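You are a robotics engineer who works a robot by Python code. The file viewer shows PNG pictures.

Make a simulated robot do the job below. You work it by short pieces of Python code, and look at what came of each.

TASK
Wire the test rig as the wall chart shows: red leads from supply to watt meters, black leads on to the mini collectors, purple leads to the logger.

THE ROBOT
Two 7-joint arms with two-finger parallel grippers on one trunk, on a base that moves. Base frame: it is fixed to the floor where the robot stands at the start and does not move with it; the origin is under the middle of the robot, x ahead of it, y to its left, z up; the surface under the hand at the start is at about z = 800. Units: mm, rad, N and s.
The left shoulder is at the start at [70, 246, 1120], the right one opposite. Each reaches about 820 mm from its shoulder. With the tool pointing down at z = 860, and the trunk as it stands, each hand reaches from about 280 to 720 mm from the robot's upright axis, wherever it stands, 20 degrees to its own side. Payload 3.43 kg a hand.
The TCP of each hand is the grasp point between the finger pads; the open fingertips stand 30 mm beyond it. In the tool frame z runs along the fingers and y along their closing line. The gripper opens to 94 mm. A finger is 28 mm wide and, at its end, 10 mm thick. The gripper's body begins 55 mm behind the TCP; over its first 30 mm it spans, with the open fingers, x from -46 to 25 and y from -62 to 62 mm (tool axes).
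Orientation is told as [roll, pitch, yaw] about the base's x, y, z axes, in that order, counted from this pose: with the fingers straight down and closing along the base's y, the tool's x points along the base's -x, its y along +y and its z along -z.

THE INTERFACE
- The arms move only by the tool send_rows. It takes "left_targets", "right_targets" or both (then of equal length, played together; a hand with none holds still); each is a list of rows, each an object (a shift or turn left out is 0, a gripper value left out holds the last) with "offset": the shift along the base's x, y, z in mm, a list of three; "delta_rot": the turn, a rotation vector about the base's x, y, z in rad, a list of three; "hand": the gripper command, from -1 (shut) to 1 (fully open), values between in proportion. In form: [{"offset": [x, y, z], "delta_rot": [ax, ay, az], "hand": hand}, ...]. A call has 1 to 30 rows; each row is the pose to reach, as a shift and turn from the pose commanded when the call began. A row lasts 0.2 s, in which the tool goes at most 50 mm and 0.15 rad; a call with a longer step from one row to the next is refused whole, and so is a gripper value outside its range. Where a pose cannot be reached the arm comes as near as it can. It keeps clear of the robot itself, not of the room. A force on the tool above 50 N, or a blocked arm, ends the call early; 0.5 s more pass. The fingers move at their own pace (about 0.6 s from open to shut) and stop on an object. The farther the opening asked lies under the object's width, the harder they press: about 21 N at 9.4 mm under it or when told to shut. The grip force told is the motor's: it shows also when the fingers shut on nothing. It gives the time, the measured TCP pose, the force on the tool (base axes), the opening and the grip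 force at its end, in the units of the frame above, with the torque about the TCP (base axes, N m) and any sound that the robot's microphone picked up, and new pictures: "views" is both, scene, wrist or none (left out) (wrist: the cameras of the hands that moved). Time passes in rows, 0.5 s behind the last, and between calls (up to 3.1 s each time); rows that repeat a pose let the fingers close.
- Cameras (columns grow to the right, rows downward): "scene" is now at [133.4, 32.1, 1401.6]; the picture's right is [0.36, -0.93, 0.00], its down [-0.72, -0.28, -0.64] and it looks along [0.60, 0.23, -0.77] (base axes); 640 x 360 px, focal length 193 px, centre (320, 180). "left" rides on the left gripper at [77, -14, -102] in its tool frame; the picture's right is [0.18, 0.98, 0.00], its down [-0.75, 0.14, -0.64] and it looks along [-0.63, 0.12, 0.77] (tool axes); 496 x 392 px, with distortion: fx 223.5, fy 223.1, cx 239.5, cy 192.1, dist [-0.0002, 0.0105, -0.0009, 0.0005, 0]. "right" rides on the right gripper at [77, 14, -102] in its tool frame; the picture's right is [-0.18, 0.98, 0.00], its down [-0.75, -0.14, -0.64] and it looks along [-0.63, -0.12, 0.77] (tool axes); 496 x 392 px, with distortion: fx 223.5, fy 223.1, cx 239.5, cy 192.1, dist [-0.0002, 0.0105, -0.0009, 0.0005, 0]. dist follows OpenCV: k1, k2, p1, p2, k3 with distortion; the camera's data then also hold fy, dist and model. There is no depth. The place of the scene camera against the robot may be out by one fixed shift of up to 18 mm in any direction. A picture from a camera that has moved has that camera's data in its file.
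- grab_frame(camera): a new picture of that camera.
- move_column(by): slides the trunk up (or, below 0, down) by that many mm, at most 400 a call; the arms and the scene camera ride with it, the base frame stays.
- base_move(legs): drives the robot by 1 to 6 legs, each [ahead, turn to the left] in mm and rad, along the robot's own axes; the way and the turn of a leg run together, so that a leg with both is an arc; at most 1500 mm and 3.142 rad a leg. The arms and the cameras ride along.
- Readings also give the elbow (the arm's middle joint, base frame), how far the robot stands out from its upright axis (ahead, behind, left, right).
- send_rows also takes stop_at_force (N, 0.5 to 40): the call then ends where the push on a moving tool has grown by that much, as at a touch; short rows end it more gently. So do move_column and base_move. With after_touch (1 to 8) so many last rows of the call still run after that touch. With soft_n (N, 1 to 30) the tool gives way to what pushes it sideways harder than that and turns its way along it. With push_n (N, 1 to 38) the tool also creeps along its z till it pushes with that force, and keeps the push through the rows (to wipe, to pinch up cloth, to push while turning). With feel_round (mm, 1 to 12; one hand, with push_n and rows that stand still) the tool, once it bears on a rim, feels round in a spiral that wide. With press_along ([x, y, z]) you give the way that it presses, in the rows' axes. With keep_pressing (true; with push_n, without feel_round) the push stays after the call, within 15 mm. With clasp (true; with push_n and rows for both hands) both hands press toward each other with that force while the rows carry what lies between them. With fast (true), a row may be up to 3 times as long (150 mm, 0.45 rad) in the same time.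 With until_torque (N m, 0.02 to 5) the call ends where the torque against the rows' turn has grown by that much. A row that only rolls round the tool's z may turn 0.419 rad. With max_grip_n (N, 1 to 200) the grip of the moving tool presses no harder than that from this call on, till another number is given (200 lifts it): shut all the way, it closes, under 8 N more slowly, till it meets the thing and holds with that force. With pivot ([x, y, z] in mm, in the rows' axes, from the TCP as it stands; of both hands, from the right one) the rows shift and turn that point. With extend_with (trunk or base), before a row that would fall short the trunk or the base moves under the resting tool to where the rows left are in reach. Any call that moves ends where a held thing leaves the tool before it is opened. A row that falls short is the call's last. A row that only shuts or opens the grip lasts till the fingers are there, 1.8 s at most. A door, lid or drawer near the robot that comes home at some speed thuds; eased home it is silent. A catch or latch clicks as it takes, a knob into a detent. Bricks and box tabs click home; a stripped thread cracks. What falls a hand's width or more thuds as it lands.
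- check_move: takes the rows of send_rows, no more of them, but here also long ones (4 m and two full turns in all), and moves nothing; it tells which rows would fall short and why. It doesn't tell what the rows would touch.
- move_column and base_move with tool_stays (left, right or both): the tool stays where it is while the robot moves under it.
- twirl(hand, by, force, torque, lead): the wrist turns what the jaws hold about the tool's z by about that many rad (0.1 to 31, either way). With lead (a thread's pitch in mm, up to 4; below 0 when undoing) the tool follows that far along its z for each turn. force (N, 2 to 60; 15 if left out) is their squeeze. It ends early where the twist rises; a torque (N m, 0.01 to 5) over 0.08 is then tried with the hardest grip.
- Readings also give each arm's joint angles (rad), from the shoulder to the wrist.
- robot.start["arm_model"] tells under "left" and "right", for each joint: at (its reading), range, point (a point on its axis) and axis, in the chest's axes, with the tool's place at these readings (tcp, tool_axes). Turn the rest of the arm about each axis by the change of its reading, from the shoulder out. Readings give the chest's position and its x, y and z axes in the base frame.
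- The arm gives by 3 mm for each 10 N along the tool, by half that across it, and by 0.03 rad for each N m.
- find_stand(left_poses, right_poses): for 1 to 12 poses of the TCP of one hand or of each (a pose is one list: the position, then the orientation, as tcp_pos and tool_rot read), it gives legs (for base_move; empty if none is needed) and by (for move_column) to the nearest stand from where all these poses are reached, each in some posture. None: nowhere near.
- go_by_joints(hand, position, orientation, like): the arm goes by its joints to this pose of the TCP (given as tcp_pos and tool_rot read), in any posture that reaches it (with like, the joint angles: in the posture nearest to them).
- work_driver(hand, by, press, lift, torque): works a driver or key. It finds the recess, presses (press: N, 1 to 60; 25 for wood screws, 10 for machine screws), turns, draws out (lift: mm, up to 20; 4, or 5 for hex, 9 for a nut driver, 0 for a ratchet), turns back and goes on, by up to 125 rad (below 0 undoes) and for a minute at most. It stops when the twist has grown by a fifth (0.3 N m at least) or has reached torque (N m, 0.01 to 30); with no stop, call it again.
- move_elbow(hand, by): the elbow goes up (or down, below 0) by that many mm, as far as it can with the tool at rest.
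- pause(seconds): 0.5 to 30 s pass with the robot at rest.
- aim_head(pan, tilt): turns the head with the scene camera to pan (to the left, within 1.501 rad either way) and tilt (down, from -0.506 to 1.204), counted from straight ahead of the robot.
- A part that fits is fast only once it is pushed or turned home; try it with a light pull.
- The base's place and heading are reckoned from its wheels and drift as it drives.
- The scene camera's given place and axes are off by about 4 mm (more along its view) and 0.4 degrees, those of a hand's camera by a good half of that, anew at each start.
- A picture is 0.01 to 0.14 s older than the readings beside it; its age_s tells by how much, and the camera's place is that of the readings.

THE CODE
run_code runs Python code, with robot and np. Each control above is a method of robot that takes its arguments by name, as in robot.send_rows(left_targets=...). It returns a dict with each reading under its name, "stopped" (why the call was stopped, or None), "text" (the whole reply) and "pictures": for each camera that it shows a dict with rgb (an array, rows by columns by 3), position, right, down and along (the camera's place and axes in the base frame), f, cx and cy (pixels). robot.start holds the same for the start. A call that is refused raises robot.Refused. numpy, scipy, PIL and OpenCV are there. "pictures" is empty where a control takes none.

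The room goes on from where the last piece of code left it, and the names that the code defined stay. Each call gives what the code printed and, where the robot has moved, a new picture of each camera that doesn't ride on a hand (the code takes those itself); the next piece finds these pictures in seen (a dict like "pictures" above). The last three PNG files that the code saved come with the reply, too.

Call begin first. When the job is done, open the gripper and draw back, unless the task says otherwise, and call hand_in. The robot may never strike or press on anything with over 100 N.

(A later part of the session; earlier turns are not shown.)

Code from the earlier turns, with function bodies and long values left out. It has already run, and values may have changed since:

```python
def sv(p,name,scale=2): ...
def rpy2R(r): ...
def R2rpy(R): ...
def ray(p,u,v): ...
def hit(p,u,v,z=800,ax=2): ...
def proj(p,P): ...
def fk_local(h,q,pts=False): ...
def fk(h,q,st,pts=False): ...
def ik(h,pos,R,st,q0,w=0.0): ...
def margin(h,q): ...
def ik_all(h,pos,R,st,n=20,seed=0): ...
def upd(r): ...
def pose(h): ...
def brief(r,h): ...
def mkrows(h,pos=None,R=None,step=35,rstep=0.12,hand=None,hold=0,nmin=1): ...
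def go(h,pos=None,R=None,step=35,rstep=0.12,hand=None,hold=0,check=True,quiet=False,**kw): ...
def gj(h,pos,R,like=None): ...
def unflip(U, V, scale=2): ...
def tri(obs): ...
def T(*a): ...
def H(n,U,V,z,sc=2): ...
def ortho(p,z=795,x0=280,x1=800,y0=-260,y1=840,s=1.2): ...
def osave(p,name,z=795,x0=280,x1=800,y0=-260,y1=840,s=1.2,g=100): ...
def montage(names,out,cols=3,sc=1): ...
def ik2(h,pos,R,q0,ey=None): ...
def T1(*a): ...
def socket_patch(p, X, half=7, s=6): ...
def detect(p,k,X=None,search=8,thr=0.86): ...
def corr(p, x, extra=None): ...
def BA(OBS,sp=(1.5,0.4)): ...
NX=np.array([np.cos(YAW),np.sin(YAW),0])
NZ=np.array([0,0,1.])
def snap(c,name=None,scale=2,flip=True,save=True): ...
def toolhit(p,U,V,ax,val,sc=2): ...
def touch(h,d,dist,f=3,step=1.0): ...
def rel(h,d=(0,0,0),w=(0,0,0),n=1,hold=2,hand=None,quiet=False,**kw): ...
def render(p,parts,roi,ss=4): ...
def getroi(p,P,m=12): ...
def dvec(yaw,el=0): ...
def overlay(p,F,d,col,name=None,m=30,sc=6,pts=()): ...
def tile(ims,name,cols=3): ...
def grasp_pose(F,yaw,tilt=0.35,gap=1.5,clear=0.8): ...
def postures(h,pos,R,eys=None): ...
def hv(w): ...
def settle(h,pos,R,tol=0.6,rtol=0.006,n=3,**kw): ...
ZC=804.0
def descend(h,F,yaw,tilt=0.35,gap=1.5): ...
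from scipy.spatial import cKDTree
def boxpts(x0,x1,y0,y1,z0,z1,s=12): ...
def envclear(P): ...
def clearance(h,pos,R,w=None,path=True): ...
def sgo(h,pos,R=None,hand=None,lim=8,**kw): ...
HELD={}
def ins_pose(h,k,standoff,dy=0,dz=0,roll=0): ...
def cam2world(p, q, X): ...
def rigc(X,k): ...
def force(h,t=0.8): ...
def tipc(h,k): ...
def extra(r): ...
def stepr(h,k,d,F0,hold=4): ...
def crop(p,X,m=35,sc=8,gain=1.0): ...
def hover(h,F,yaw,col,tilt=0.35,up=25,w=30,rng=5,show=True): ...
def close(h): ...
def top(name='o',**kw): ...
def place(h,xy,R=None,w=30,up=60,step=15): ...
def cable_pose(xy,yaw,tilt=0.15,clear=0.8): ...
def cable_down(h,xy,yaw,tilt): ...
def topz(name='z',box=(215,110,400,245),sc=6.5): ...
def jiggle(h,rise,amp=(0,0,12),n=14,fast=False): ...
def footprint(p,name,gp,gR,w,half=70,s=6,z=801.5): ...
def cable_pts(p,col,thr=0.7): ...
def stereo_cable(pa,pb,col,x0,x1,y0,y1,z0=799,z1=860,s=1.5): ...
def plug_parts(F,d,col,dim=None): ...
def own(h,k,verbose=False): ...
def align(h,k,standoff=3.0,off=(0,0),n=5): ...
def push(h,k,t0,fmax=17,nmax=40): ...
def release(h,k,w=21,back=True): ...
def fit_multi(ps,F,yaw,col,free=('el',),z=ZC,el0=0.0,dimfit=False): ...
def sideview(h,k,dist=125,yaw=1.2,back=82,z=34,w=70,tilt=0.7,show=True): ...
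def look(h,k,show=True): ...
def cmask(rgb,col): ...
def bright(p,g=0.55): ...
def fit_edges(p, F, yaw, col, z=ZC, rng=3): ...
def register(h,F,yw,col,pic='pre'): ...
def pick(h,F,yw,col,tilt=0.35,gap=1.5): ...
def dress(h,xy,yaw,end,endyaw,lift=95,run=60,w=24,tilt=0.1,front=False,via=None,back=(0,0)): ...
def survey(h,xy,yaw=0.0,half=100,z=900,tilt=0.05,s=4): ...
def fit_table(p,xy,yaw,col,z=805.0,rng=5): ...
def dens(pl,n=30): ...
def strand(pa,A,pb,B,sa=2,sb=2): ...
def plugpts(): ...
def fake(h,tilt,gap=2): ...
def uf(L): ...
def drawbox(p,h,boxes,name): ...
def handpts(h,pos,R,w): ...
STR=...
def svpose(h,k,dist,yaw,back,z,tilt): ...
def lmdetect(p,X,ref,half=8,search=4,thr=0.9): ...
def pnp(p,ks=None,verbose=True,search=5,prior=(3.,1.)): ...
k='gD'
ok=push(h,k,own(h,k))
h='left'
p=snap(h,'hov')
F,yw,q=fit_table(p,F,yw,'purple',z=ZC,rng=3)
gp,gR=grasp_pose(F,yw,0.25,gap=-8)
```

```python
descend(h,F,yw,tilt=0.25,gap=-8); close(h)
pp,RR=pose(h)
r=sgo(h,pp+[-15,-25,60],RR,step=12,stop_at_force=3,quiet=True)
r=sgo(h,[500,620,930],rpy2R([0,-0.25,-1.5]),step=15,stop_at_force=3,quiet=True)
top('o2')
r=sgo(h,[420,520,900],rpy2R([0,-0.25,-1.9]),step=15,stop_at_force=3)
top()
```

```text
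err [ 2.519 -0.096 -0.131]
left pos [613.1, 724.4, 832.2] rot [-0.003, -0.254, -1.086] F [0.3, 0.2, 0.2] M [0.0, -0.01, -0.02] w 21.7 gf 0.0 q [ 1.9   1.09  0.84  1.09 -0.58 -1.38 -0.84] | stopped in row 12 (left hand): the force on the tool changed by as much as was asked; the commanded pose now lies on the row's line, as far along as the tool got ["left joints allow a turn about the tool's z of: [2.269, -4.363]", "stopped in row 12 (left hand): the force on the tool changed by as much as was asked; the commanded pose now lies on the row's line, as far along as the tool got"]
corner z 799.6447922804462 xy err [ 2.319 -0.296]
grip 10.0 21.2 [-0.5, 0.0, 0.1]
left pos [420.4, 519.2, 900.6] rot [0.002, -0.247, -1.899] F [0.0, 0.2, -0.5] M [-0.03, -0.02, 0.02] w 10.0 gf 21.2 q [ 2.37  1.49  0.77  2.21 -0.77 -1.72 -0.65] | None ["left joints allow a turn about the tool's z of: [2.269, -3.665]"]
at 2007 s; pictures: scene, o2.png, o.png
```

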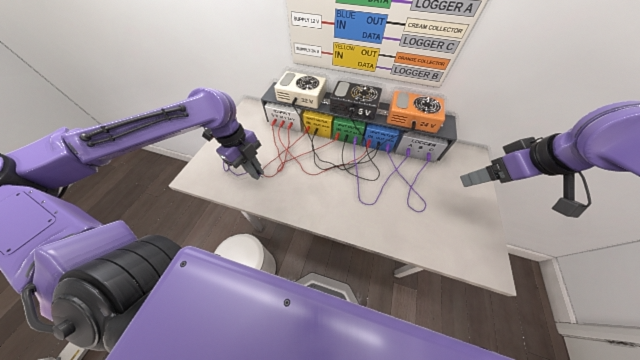

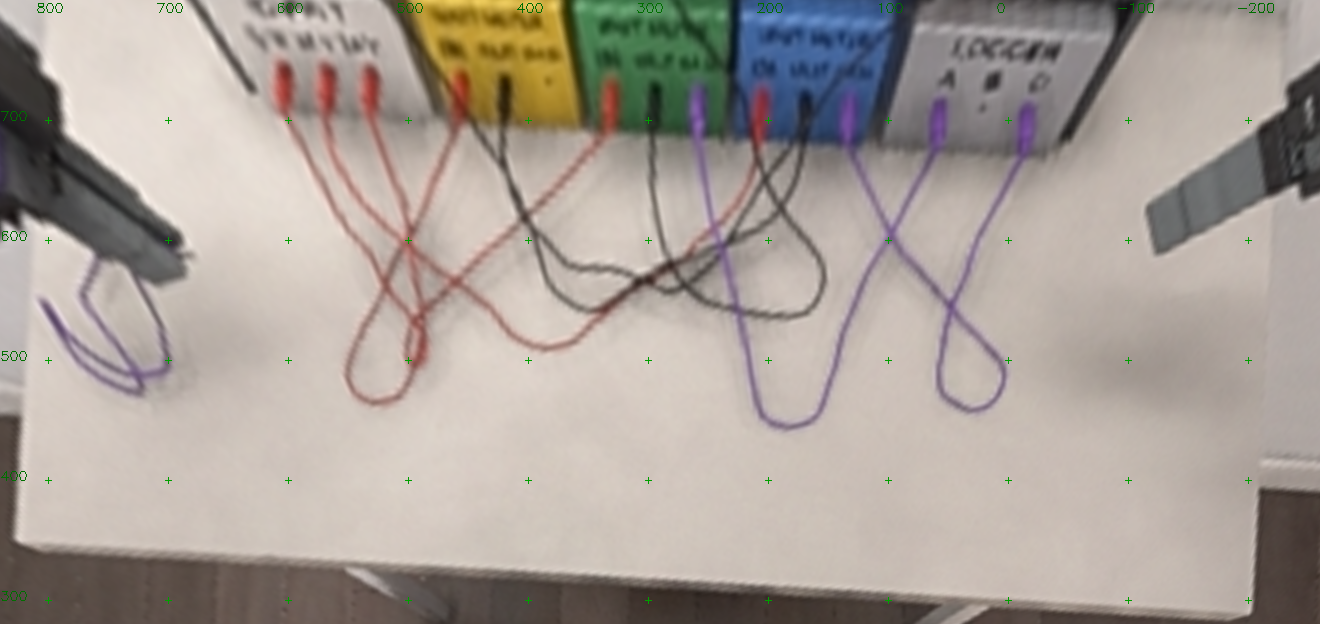

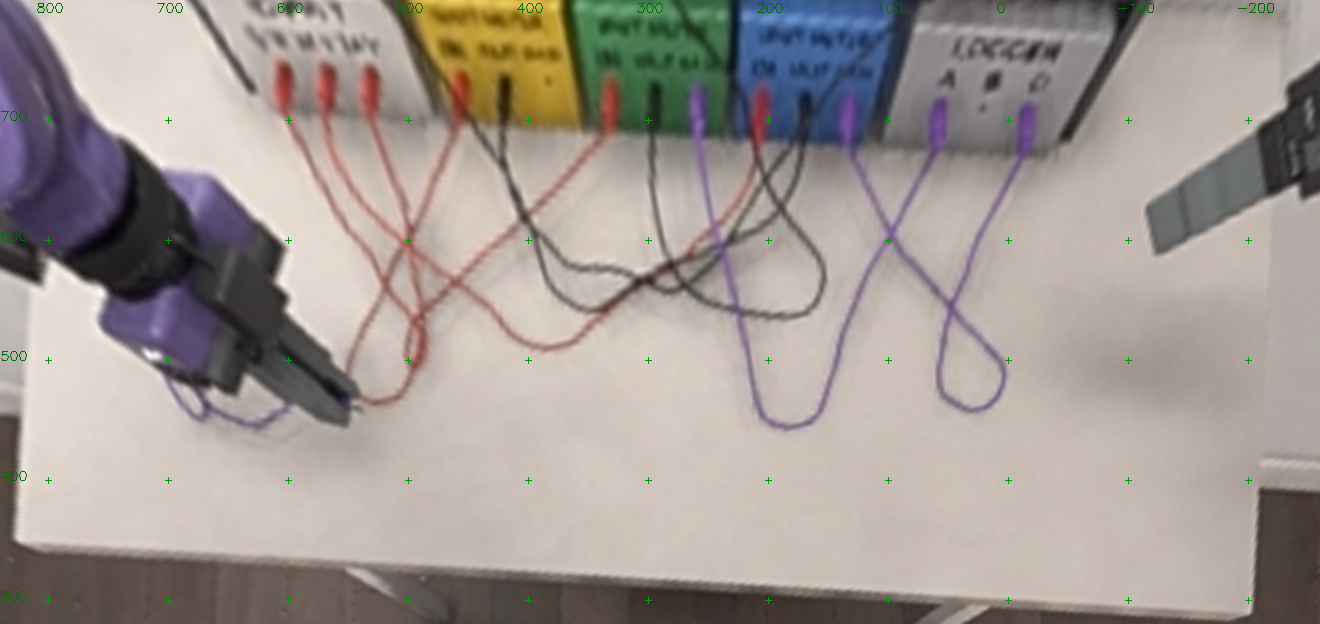

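```python
r=sgo(h,[390,400,870],rpy2R([0,-0.25,-1.7]),step=15,stop_at_force=3,quiet=True)
r=sgo(h,[385,290,850],rpy2R([0,-0.25,-1.4]),step=15,stop_at_force=3)
snap(h,'h1'); top()
```

```text
left pos [387.0, 290.8, 850.6] rot [-0.001, -0.246, -1.405] F [0.5, -0.4, -1.2] M [-0.01, -0.01, 0.0] w 10.0 gf 20.9 q [ 2.08  0.67  0.93  2.3  -1.24 -0.99  0.4 ] | None ["left joints allow a turn about the tool's z of: [3.491, -4.538]"]
at 2018 s; pictures: scene, h1.png, o.png
```

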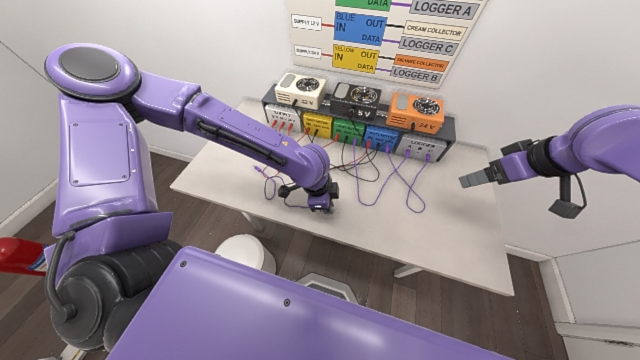

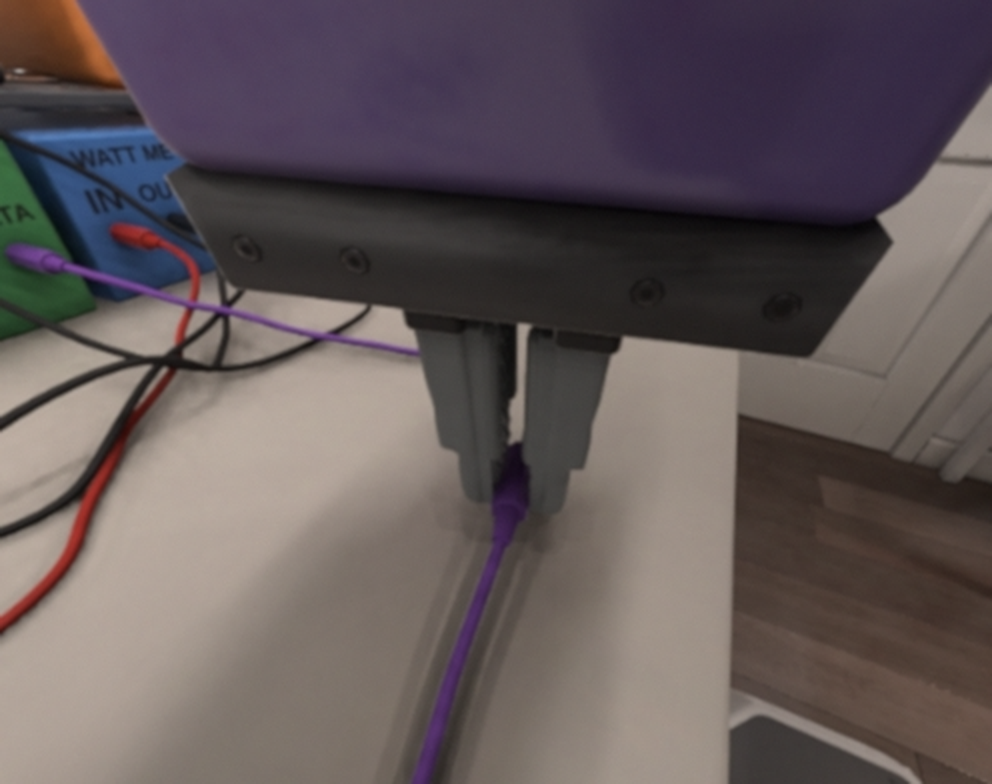

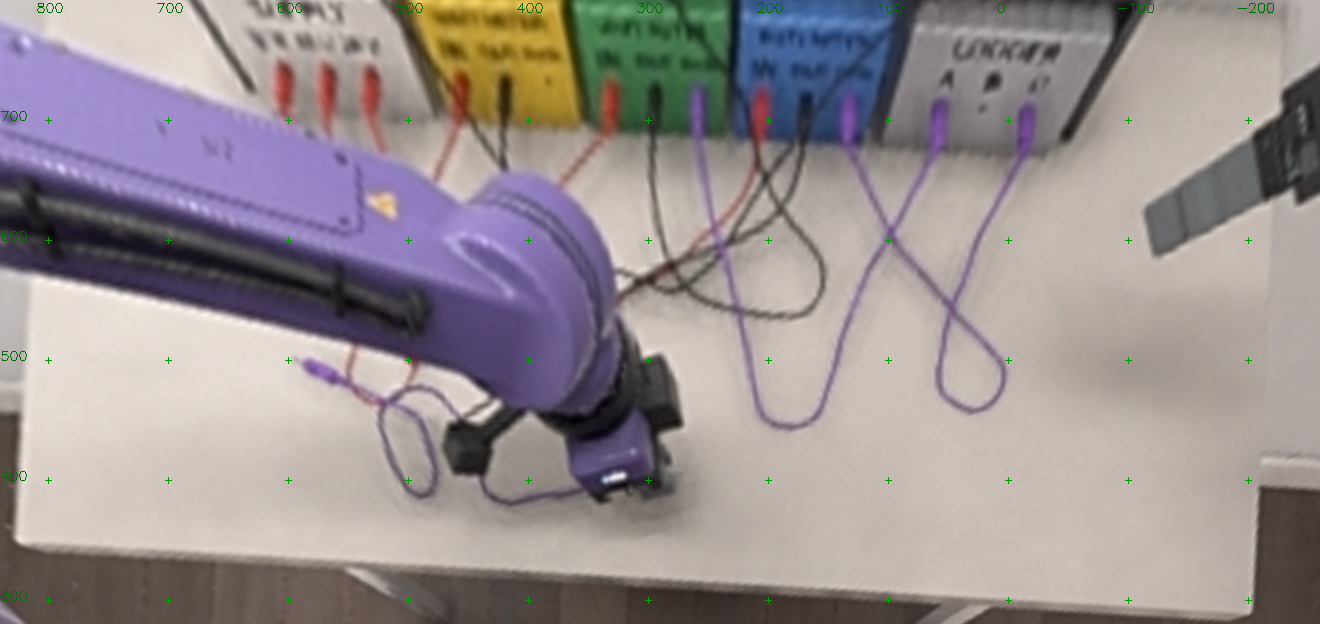

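```python
r=sgo(h,[400,285,842],rpy2R([0,-0.25,-0.6]),step=10,stop_at_force=3,quiet=True)
pp,RR=pose(h); place(h,pp[:2],w=24,up=75)
FR=pp+RR@[-14,0,30]-dvec(-0.6)*9; FR[2]=804; print(FR)
sgo(h,[450,480,940],rpy2R([0,-0.1,0.0]),quiet=True)
p=survey(h,(470,540),yaw=0.7,half=100,z=915,s=4.5); top('o2')
```

```text
left pos [398.8, 283.9, 910.1] rot [-0.003, -0.249, -0.595] F [-0.2, 0.0, 0.4] M [0.0, -0.01, 0.02] w 24.0 gf 0.0 q [ 2.33  0.56  0.95  2.32 -1.13 -1.07  1.34] | None ["left joints allow a turn about the tool's z of: [4.538, -2.967]"]
[410.499 278.595 804.   ]
at 2029 s; pictures: scene, o.png, o2.png
```

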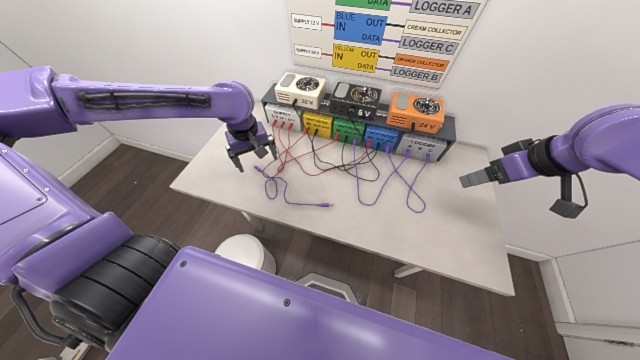

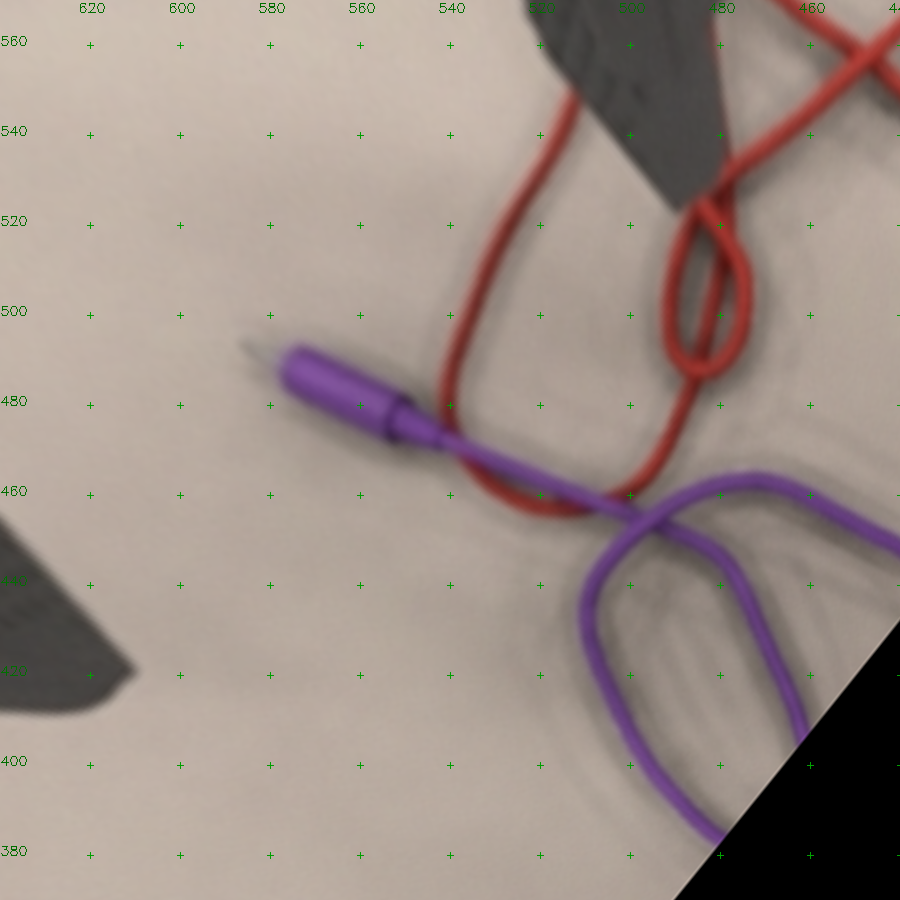

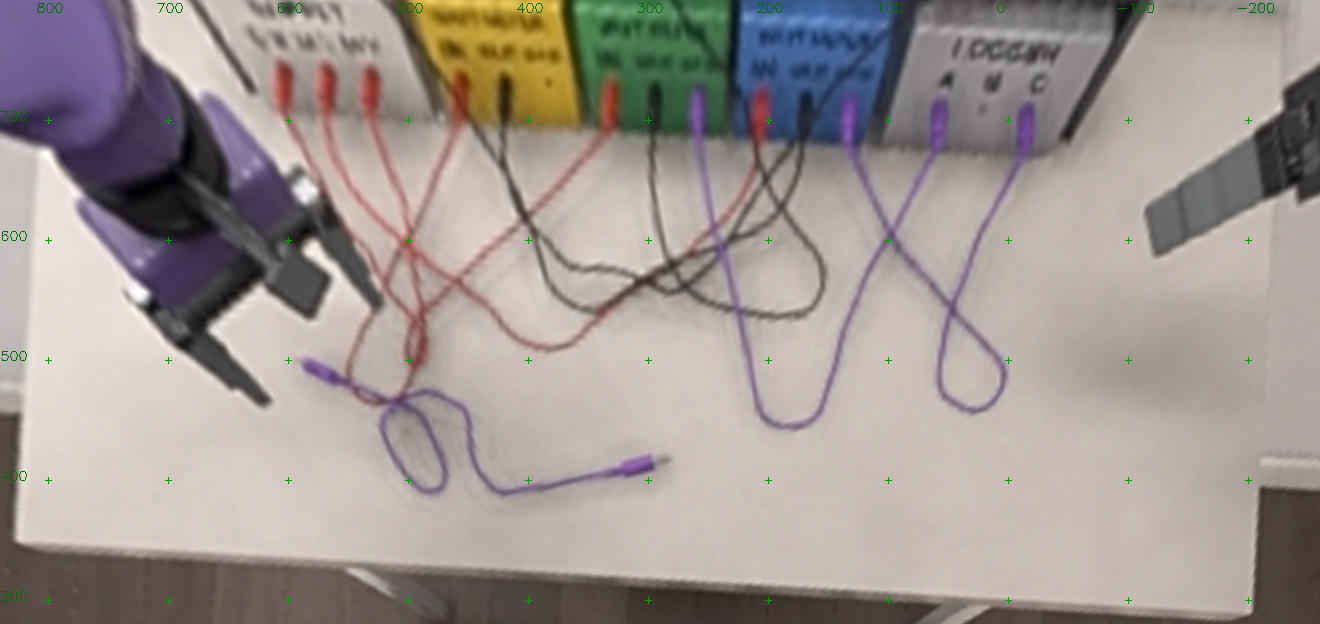

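```python
sgo(h,[430,380,930],rpy2R([0,-0.3,-0.6]),hand=hv(28),quiet=True)
F,yw=hover(h,np.array([405.,289,804]),-1.38,'purple',tilt=0.4,w=28,rng=8)
```

```text
left pos [401.9, 316.9, 858.2] rot [0.002, -0.402, -1.385] F [-0.6, 0.1, -0.1] M [0.01, 0.01, -0.02] w 27.5 gf 0.1 q [ 2.08  0.9   0.89  2.35 -1.3  -0.89  0.23] | None ["left joints allow a turn about the tool's z of: [3.316, -5.061]"]
fit [405.239 292.409 804.   ] -1.336 1.08
at 2034 s; pictures: scene, hov.png, fit.png
```

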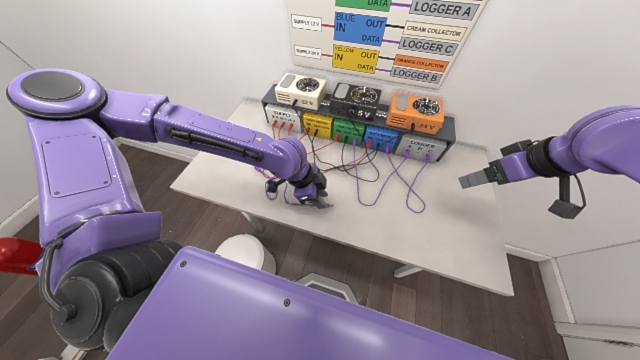

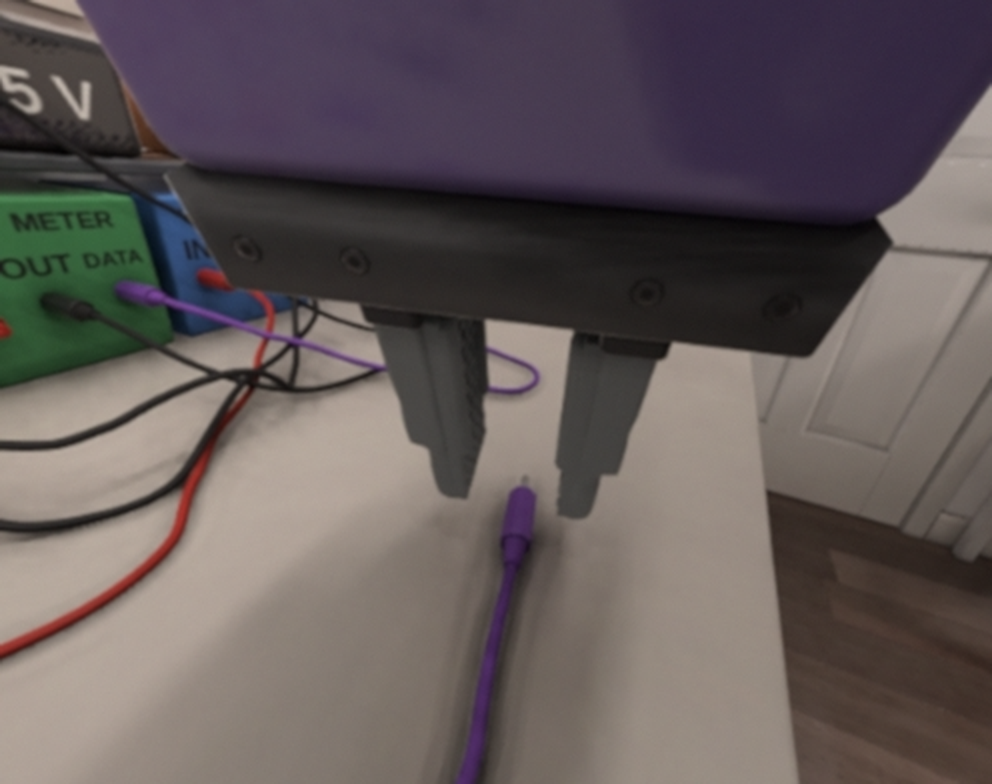

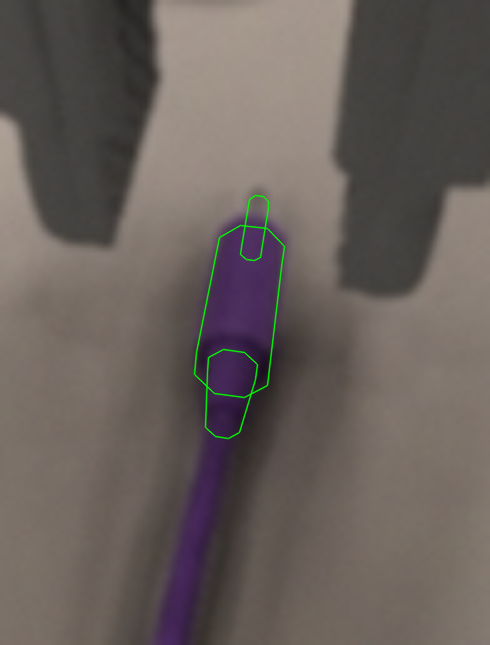

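```python
k='yD'
pick(h,F,yw,'purple',tilt=0.4,gap=2.0)
rel(h,[0,0,14],n=2,quiet=True,hold=0)
r=sgo(h,[365,185,848],rpy2R([0,-0.4,-1.45]),step=12,stop_at_force=3)
top()
```

```text
err [ 0.641 -1.858  0.016]
left pos [400.0, 317.1, 833.3] rot [0.0, -0.392, -1.339] F [0.0, 0.2, 0.7] M [-0.03, 0.02, -0.01] w 27.5 gf 0.1 q [ 2.04  0.86  0.84  2.34 -1.43 -0.83  0.33] | stopped in row 11 (left hand): the force on the tool changed by as much as was asked; the commanded pose now lies on the row's line, as far along as the tool got ["left joints allow a turn about the tool's z of: [3.316, -5.236]", "stopped in row 11 (left hand): the force on the tool changed by as much as was asked; the commanded pose now lies on the row's line, as far along as the tool got"]
corner z 800.2270703856423 xy err [ 0.941 -1.158]
grip 10.0 20.8 [-0.1, 1.5, -0.2]
plug in tool [-12.224  -0.473  36.513] [-0.924 -0.     0.382] 0.94 gap 0.8
left pos [364.9, 185.8, 848.3] rot [-0.002, -0.404, -1.447] F [-0.3, -0.5, 0.4] M [-0.01, 0.0, 0.01] w 10.0 gf 21.3 q [ 1.98  0.38  1.04  2.2  -1.42 -0.79  0.6 ] | None ["left joints allow a turn about the tool's z of: [3.665, -4.712]"]
at 2048 s; pictures: scene, grip.png, o.png
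```

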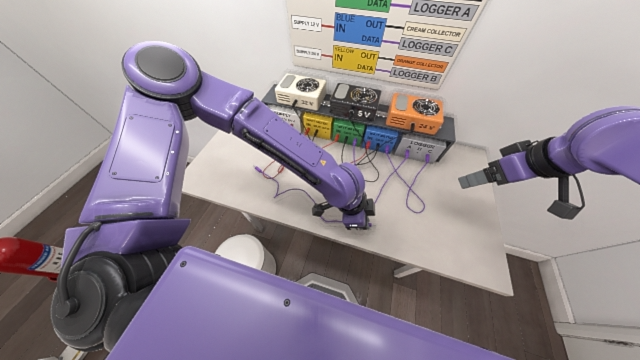

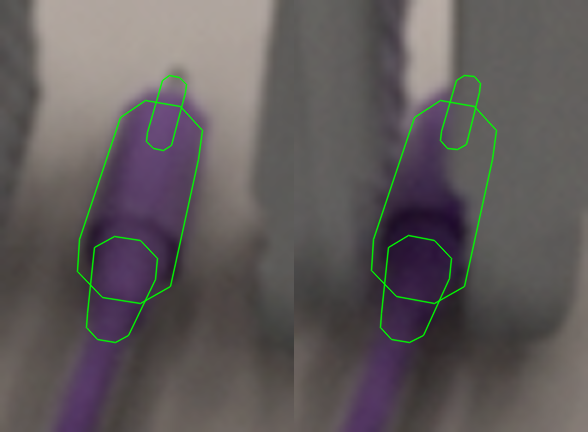

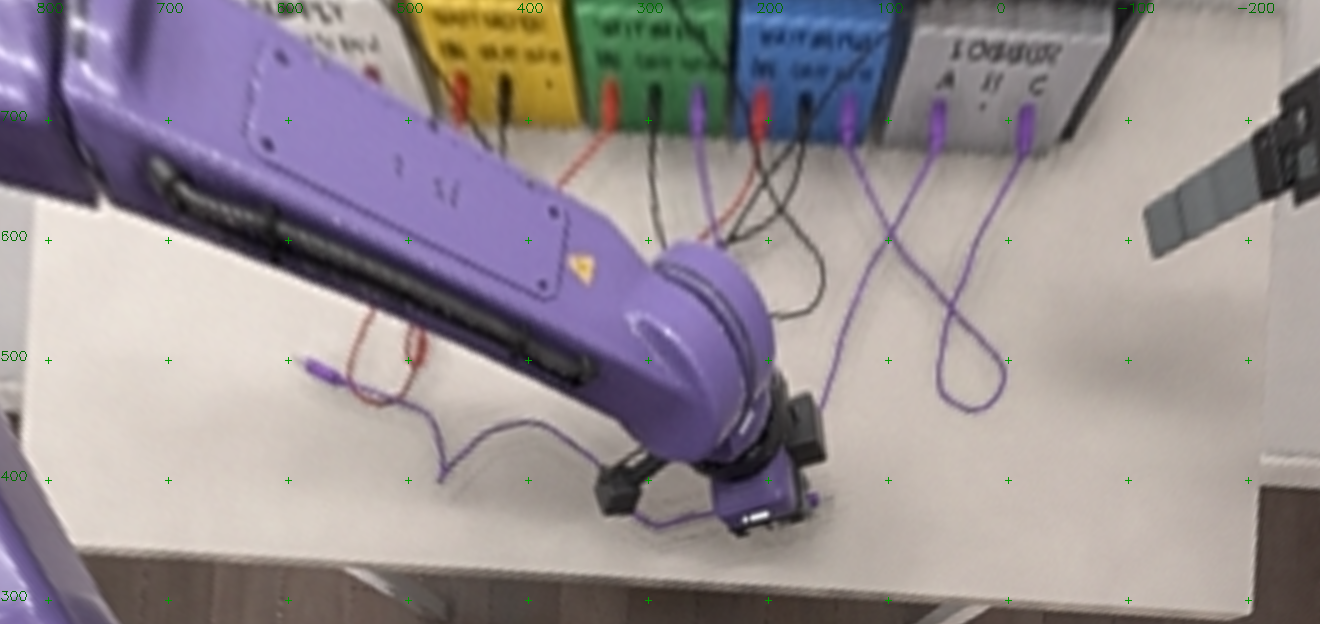

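```python
sgo('right',[500,-170,1000],rpy2R([0,-0.35,0.5]),quiet=True)
r=sgo(h,[362,60,848],rpy2R([0,-0.4,-1.5]),step=12,stop_at_force=3)
top()
```

```text
left pos [360.7, 60.6, 847.9] rot [-0.002, -0.395, -1.5] F [0.6, 0.0, -0.2] M [0.02, 0.01, -0.05] w 10.0 gf 20.9 q [ 1.89 -0.02  1.17  1.81 -1.25 -0.85  0.57] | None ["left joints allow a turn about the tool's z of: [3.665, -2.967]"]
at 2055 s; pictures: scene, o.png
```

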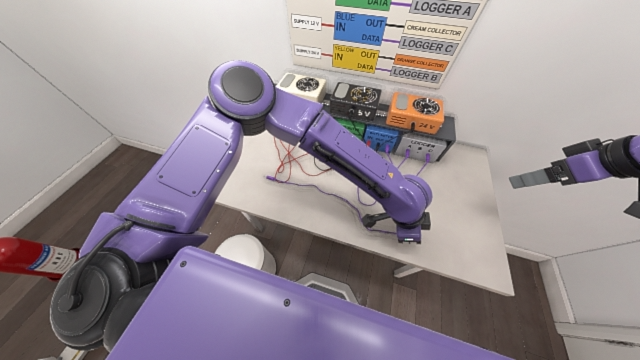

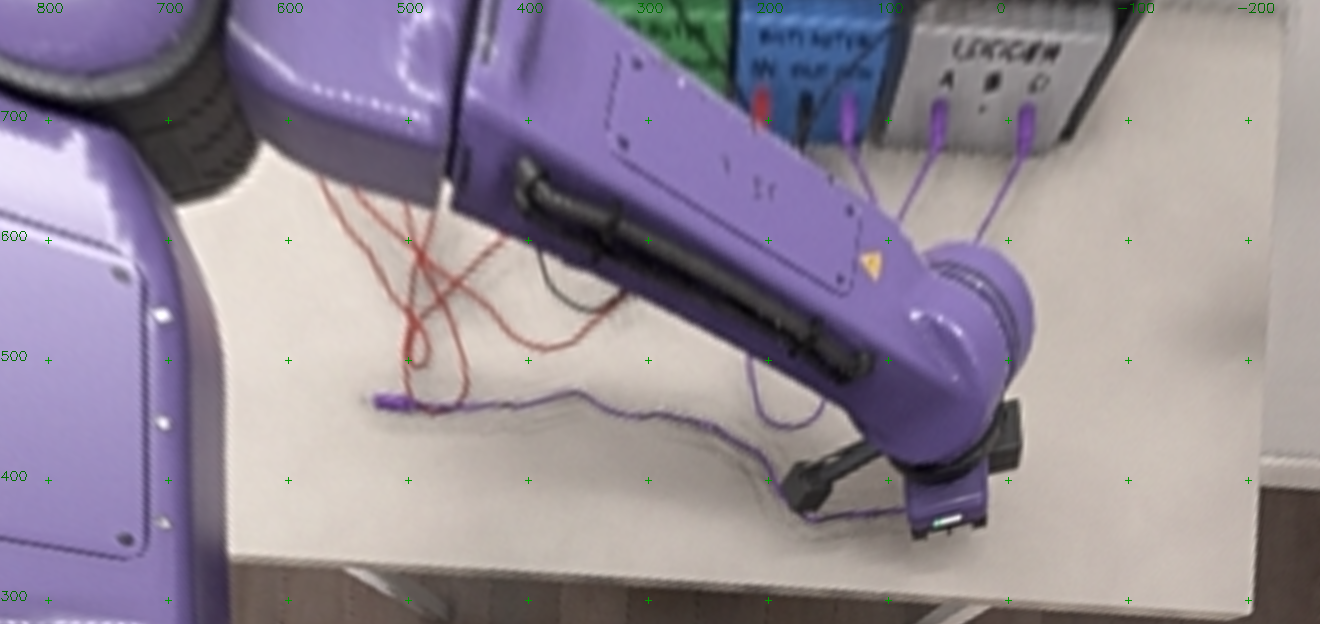

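```python
r=sgo(h,[385,150,900],rpy2R([0,-0.4,-1.1]),step=20,stop_at_force=3,quiet=True)
r=sgo(h,[470,300,940],rpy2R([0,-0.4,-0.4]),step=20,stop_at_force=3,quiet=True)
ip,iR=ins_pose(h,k,50,dy=-8); sgo(h,ip+[0,0,45],iR,step=15,quiet=True,stop_at_force=3)
p=snap(h,'h1'); top()
```

```text
at 2075 s; pictures: scene, h1.png, o.png
```

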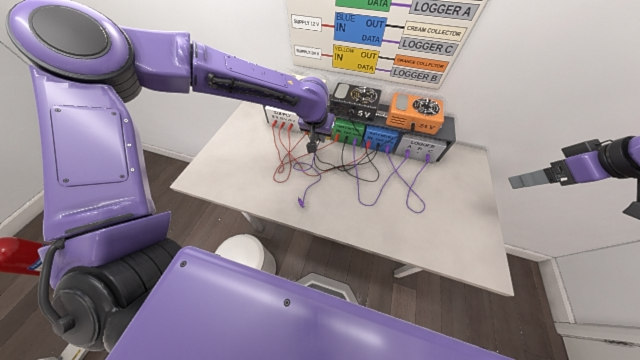

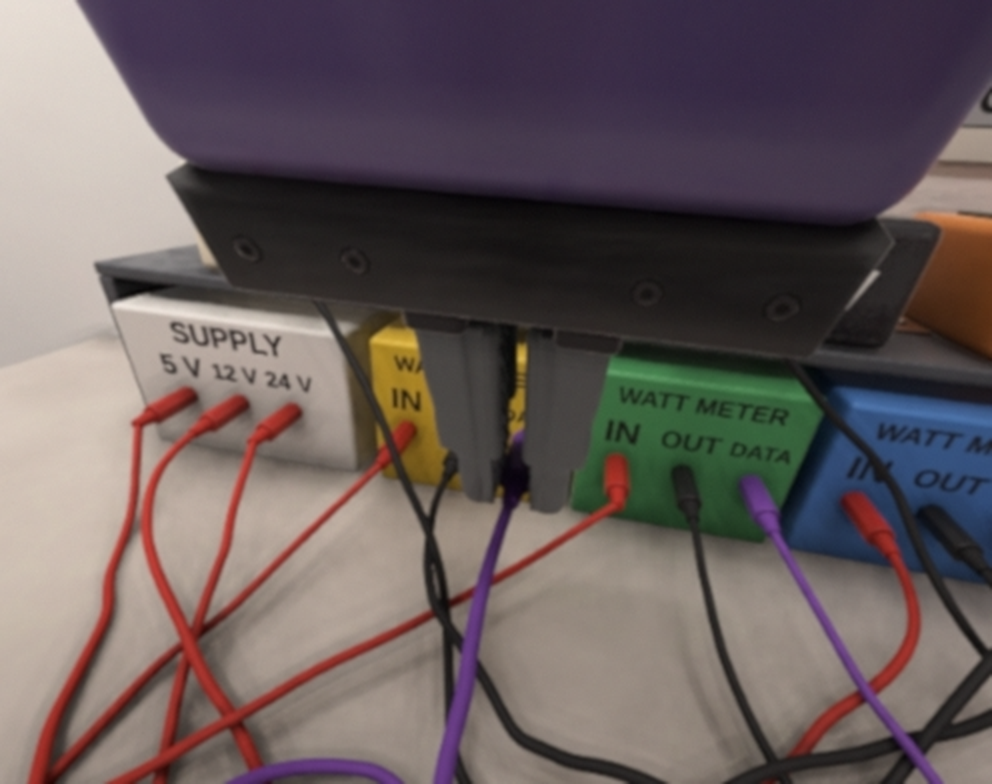

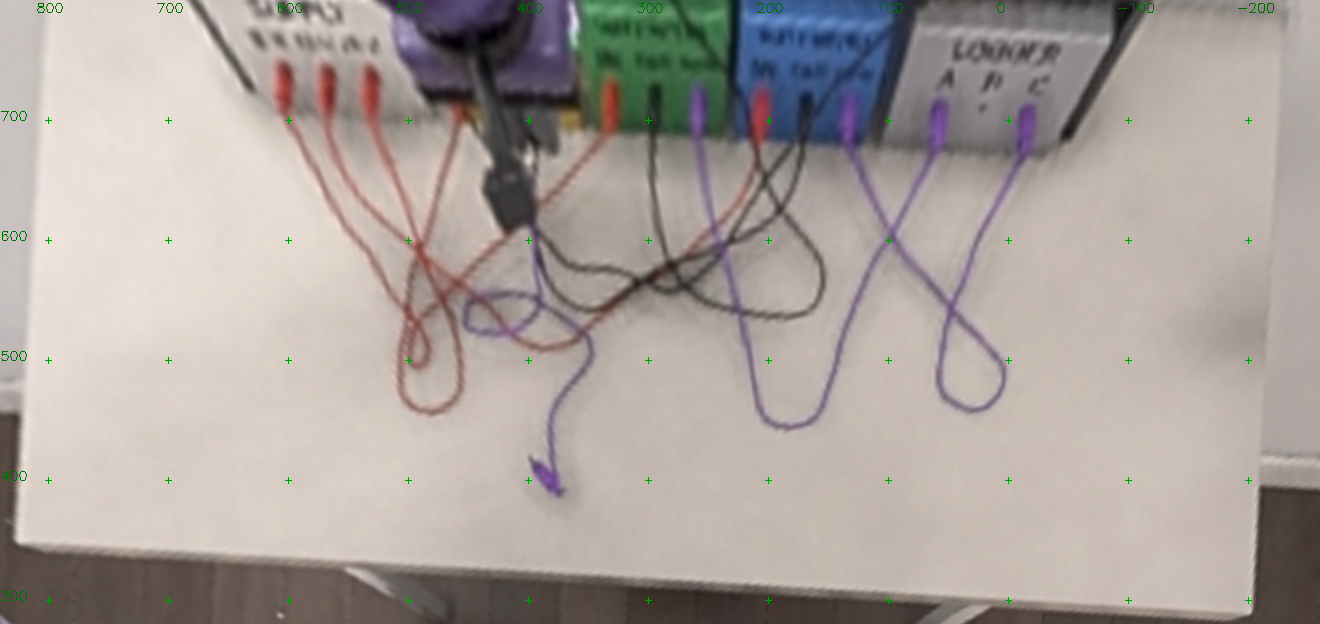

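```python
ip,iR=ins_pose(h,k,25,dy=-3); r=sgo(h,ip+[0,0,15],iR,step=10,quiet=True,stop_at_force=3)
ip,iR=ins_pose(h,k,14); r=sgo(h,ip,iR,step=8,hold=2,stop_at_force=3)
for a in ((110,1.05,125,45,0.7),(110,1.0,140,45,0.7)):
    tp,tR=svpose('left','yD',*a); P=handpts('right',tp,tR,70)
    print(a,cKDTree(P).query(STR)[0].min().round(),clearance('right',tp,tR,70,path=False))
tp,tR=svpose('left','yD',110,1.0,135,42,0.7)
sgo('right',[460,120,960],rpy2R([0,-0.6,0.9]),hand=hv(70),quiet=True)
sgo('right',tp+[-50,-20,30],tR,quiet=True)
sgo('right',tp,tR,hold=2,quiet=True,stop_at_force=4)
look(h,k)
```

```text
left pos [630.1, 368.7, 867.1] rot [0.001, -0.392, -0.059] F [0.8, -0.2, 0.5] M [-0.01, 0.01, 0.02] w 10.0 gf 20.7 q [ 2.12  0.47  0.73  1.67 -1.23 -0.92  1.33] | None ["left joints allow a turn about the tool's z of: [4.363, -2.967]"]
(110, 1.05, 125, 45, 0.7) 26.0 {'table': 51.6, 'rig': 71.0, 'coll': 88.0, 'wall': 221.0, 'other': 47.0}
(110, 1.0, 140, 45, 0.7) 32.0 {'table': 51.6, 'rig': 85.9, 'coll': 102.9, 'wall': 236.0, 'other': 42.0}
pnp left ['LyI', 'LgI', 'LgO'] [ 1.18  1.81  1.32  0.85 -1.53 -1.12] px [0.1  0.1  0.04]
pnp right ['yD', 'LbI'] [-1.92  0.86  0.79  0.35  0.21  0.48] px [0.02 0.04]
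own [-16.136  -0.337  -1.718] arm [-14.16   -1.118  -0.636]
at 2085 s; pictures: scene, side.png, m.png
```

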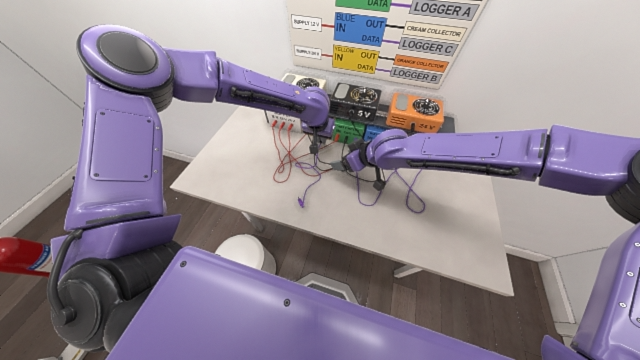

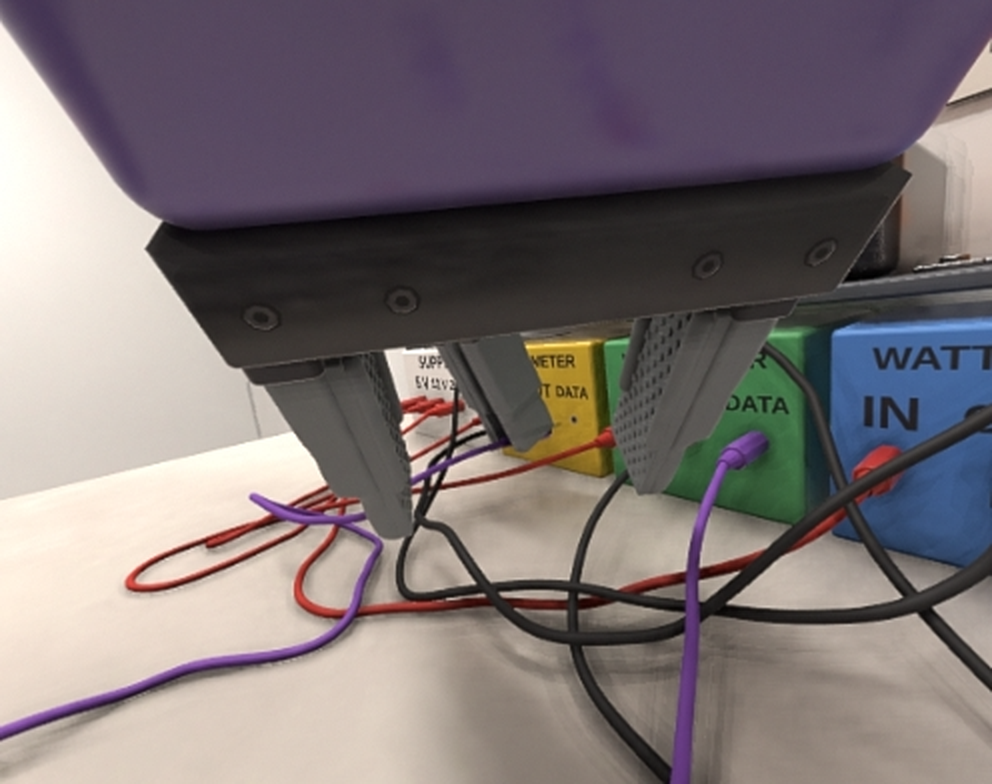

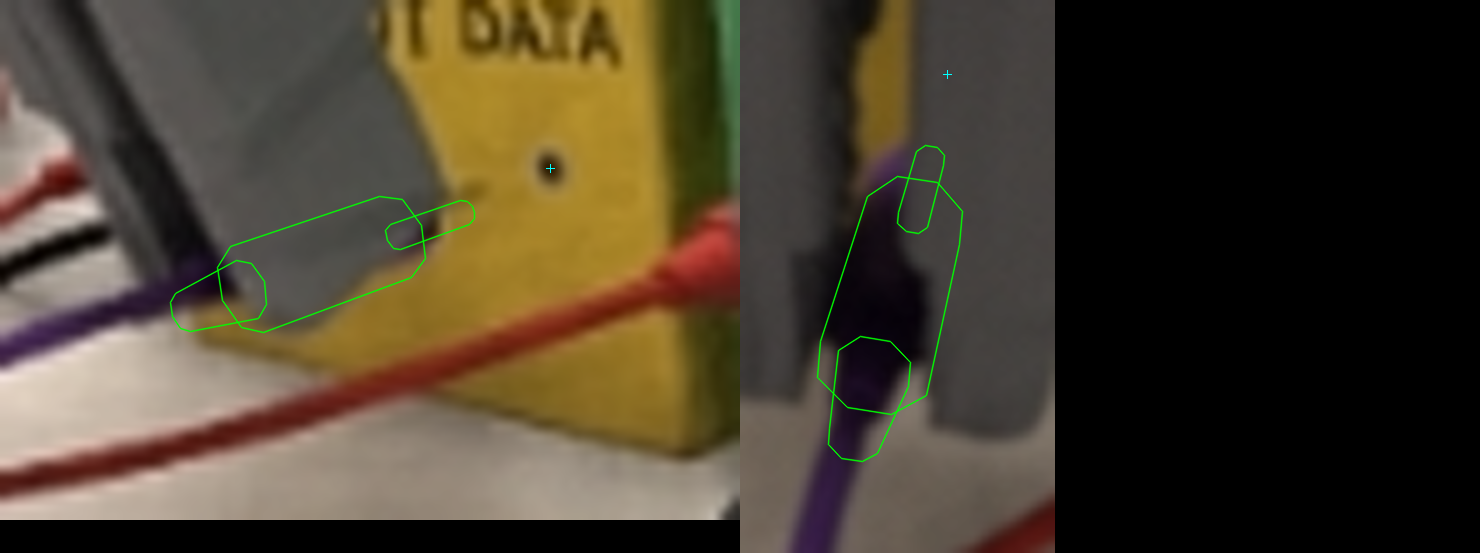

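```python
pos,R=pose(h); HELD[h]['F']=HELD[h]['F']+R.T@(NX*2.0+NZ*1.8)
t=align(h,k,standoff=3,off=(-0.6,0),n=5); look(h,k,show=False); ok=push(h,k,own(h,k))
if ok: release(h,k,w=20)
p=snap('right','h1')
```

```text
pnp left ['LyI', 'LgI', 'LgO'] [ 1.18  1.8   1.34  0.86 -1.53 -1.12] px [0.1  0.09 0.03]
own [-14.13  -0.32   0.05] arm [-12.16  -1.12   1.16]
own [-3.63 -0.06  1.17] arm [-1.92 -1.44  1.46]
own [-1.36  0.33  1.45] arm [-0.42  0.35  2.16]
own [-3.2   0.21  0.56] arm [-1.63 -1.42  0.96]
own [-3.85  0.75 -0.89] arm [-2.66 -0.78 -1.14]
pnp left ['LyI', 'LgI', 'LgO'] [ 1.07  2.21  0.95  1.12 -1.35 -1.23] px [0.1  0.11 0.05]
pnp right ['yD', 'LbI'] [-1.79  0.83  0.76  0.33  0.19  0.45] px [0.01 0.04]
own [-3.393  0.313 -1.12 ] arm [-1.36  -0.802 -0.236]
-2.9,-0.0,-0.9:f0.1,0.1,0.4 | -1.6,-1.0,-1.1:f-0.1,0.1,-0.2 | -1.0,-1.0,1.6:f-1.6,0.2,0.7 | -0.7,-1.0,1.9:f-2.7,1.2,1.0 | 2.1,0.1,0.4:f-3.0,1.7,1.6 | 2.6,0.3,0.6:f-1.9,0.4,0.6 | 2.8,0.6,0.7:f-2.6,0.5,-0.1 | 1.8,0.4,0.2:f-3.7,-0.6,0.3 | 5.7,1.7,0.3:f-2.4,0.1,0.3 | 6.8,1.0,0.5:f-3.4,0.5,0.6 | 7.1,0.9,0.5:f-4.4,0.5,0.6 | 7.6,0.9,1.3:f-6.3,0.3,0.8 | 7.9,1.2,1.2:f-6.5,0.1,-0.6 | 8.0,1.2,1.3:f-7.8,-0.1,-1.3 | 8.3,0.9,0.4:f-8.8,-0.7,-1.2 | 8.7,0.8,0.4:f-9.7,0.8,0.2 | 10.3,1.7,0.6:f-8.0,1.5,1.6 | 10.4,1.6,0.6:f-7.6,1.0,0.4 | 10.9,-0.2,-0.5:f-8.0,-0.4,0.0['heard: snap'] | 13.2,0.4,1.2:f-8.7,-0.5,0.4 | 13.2,0.3,1.1:f-11.6,-0.1,0.2 | 13.2,0.3,1.0:f-14.9,1.2,0.3
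own now [12.81 -0.38  1.19] snap True w 10.0
pull test 15.4:f-5.5,-1.7,-1.7 | 15.3:f0.2,-2.5,-0.3 | 15.3:f1.8,-0.7,-1.3 | 15.4:f-2.1
at 2124 s; pictures: scene, m.png, h1.png
```

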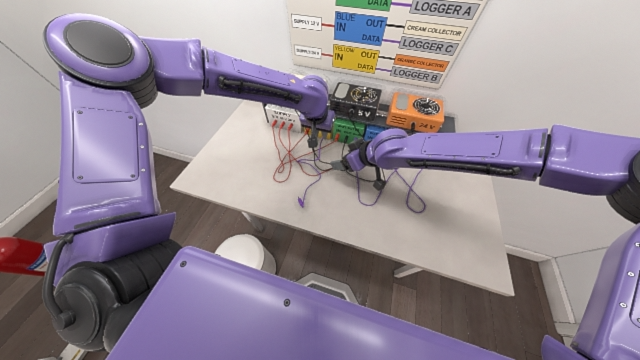

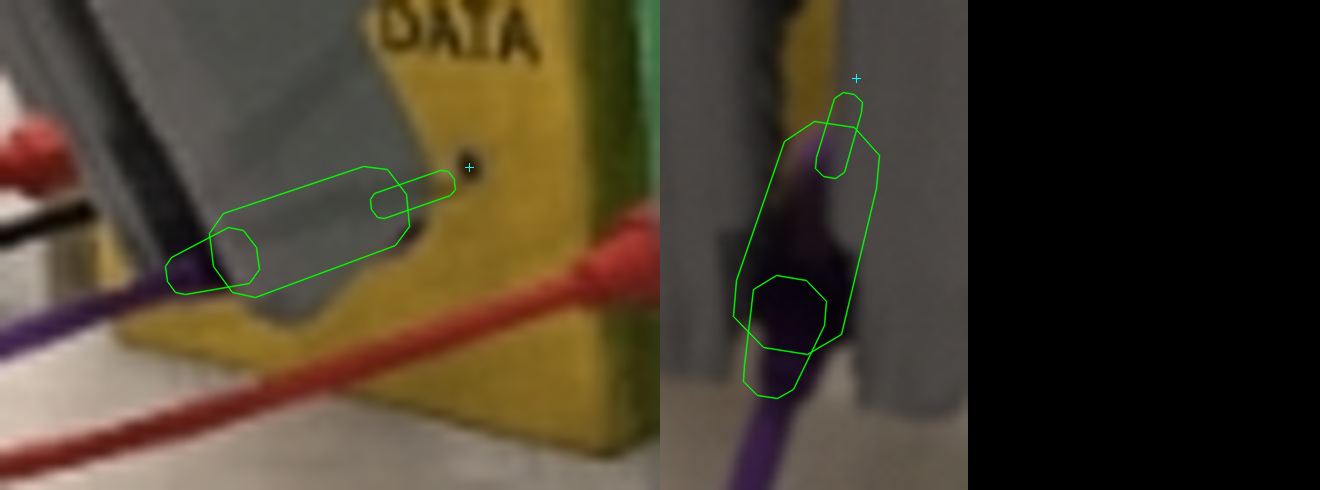

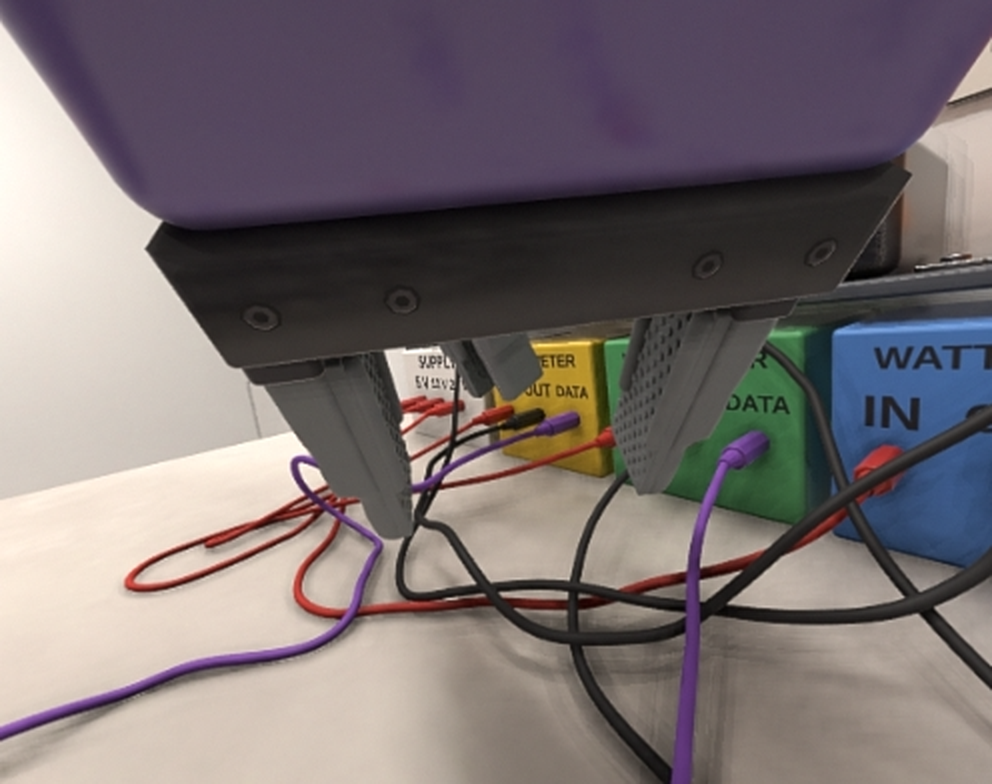

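```python
sgo('right',tp+[-60,-40,50],tR,quiet=True)
sgo('left',[560,400,1010],rpy2R([0,-0.4,-0.1]),quiet=True,stop_at_force=4)
sgo('left',[500,660,1040],rpy2R([0,-0.3,-0.3]),hand=hv(70),quiet=True)
top('o2')
h='right'
p=survey(h,(440,380),yaw=0.1,half=100,z=915,s=4.5); snap(h,'h1');
```

```text
at 2136 s; pictures: scene, o2.png, o.png, h1.png
```

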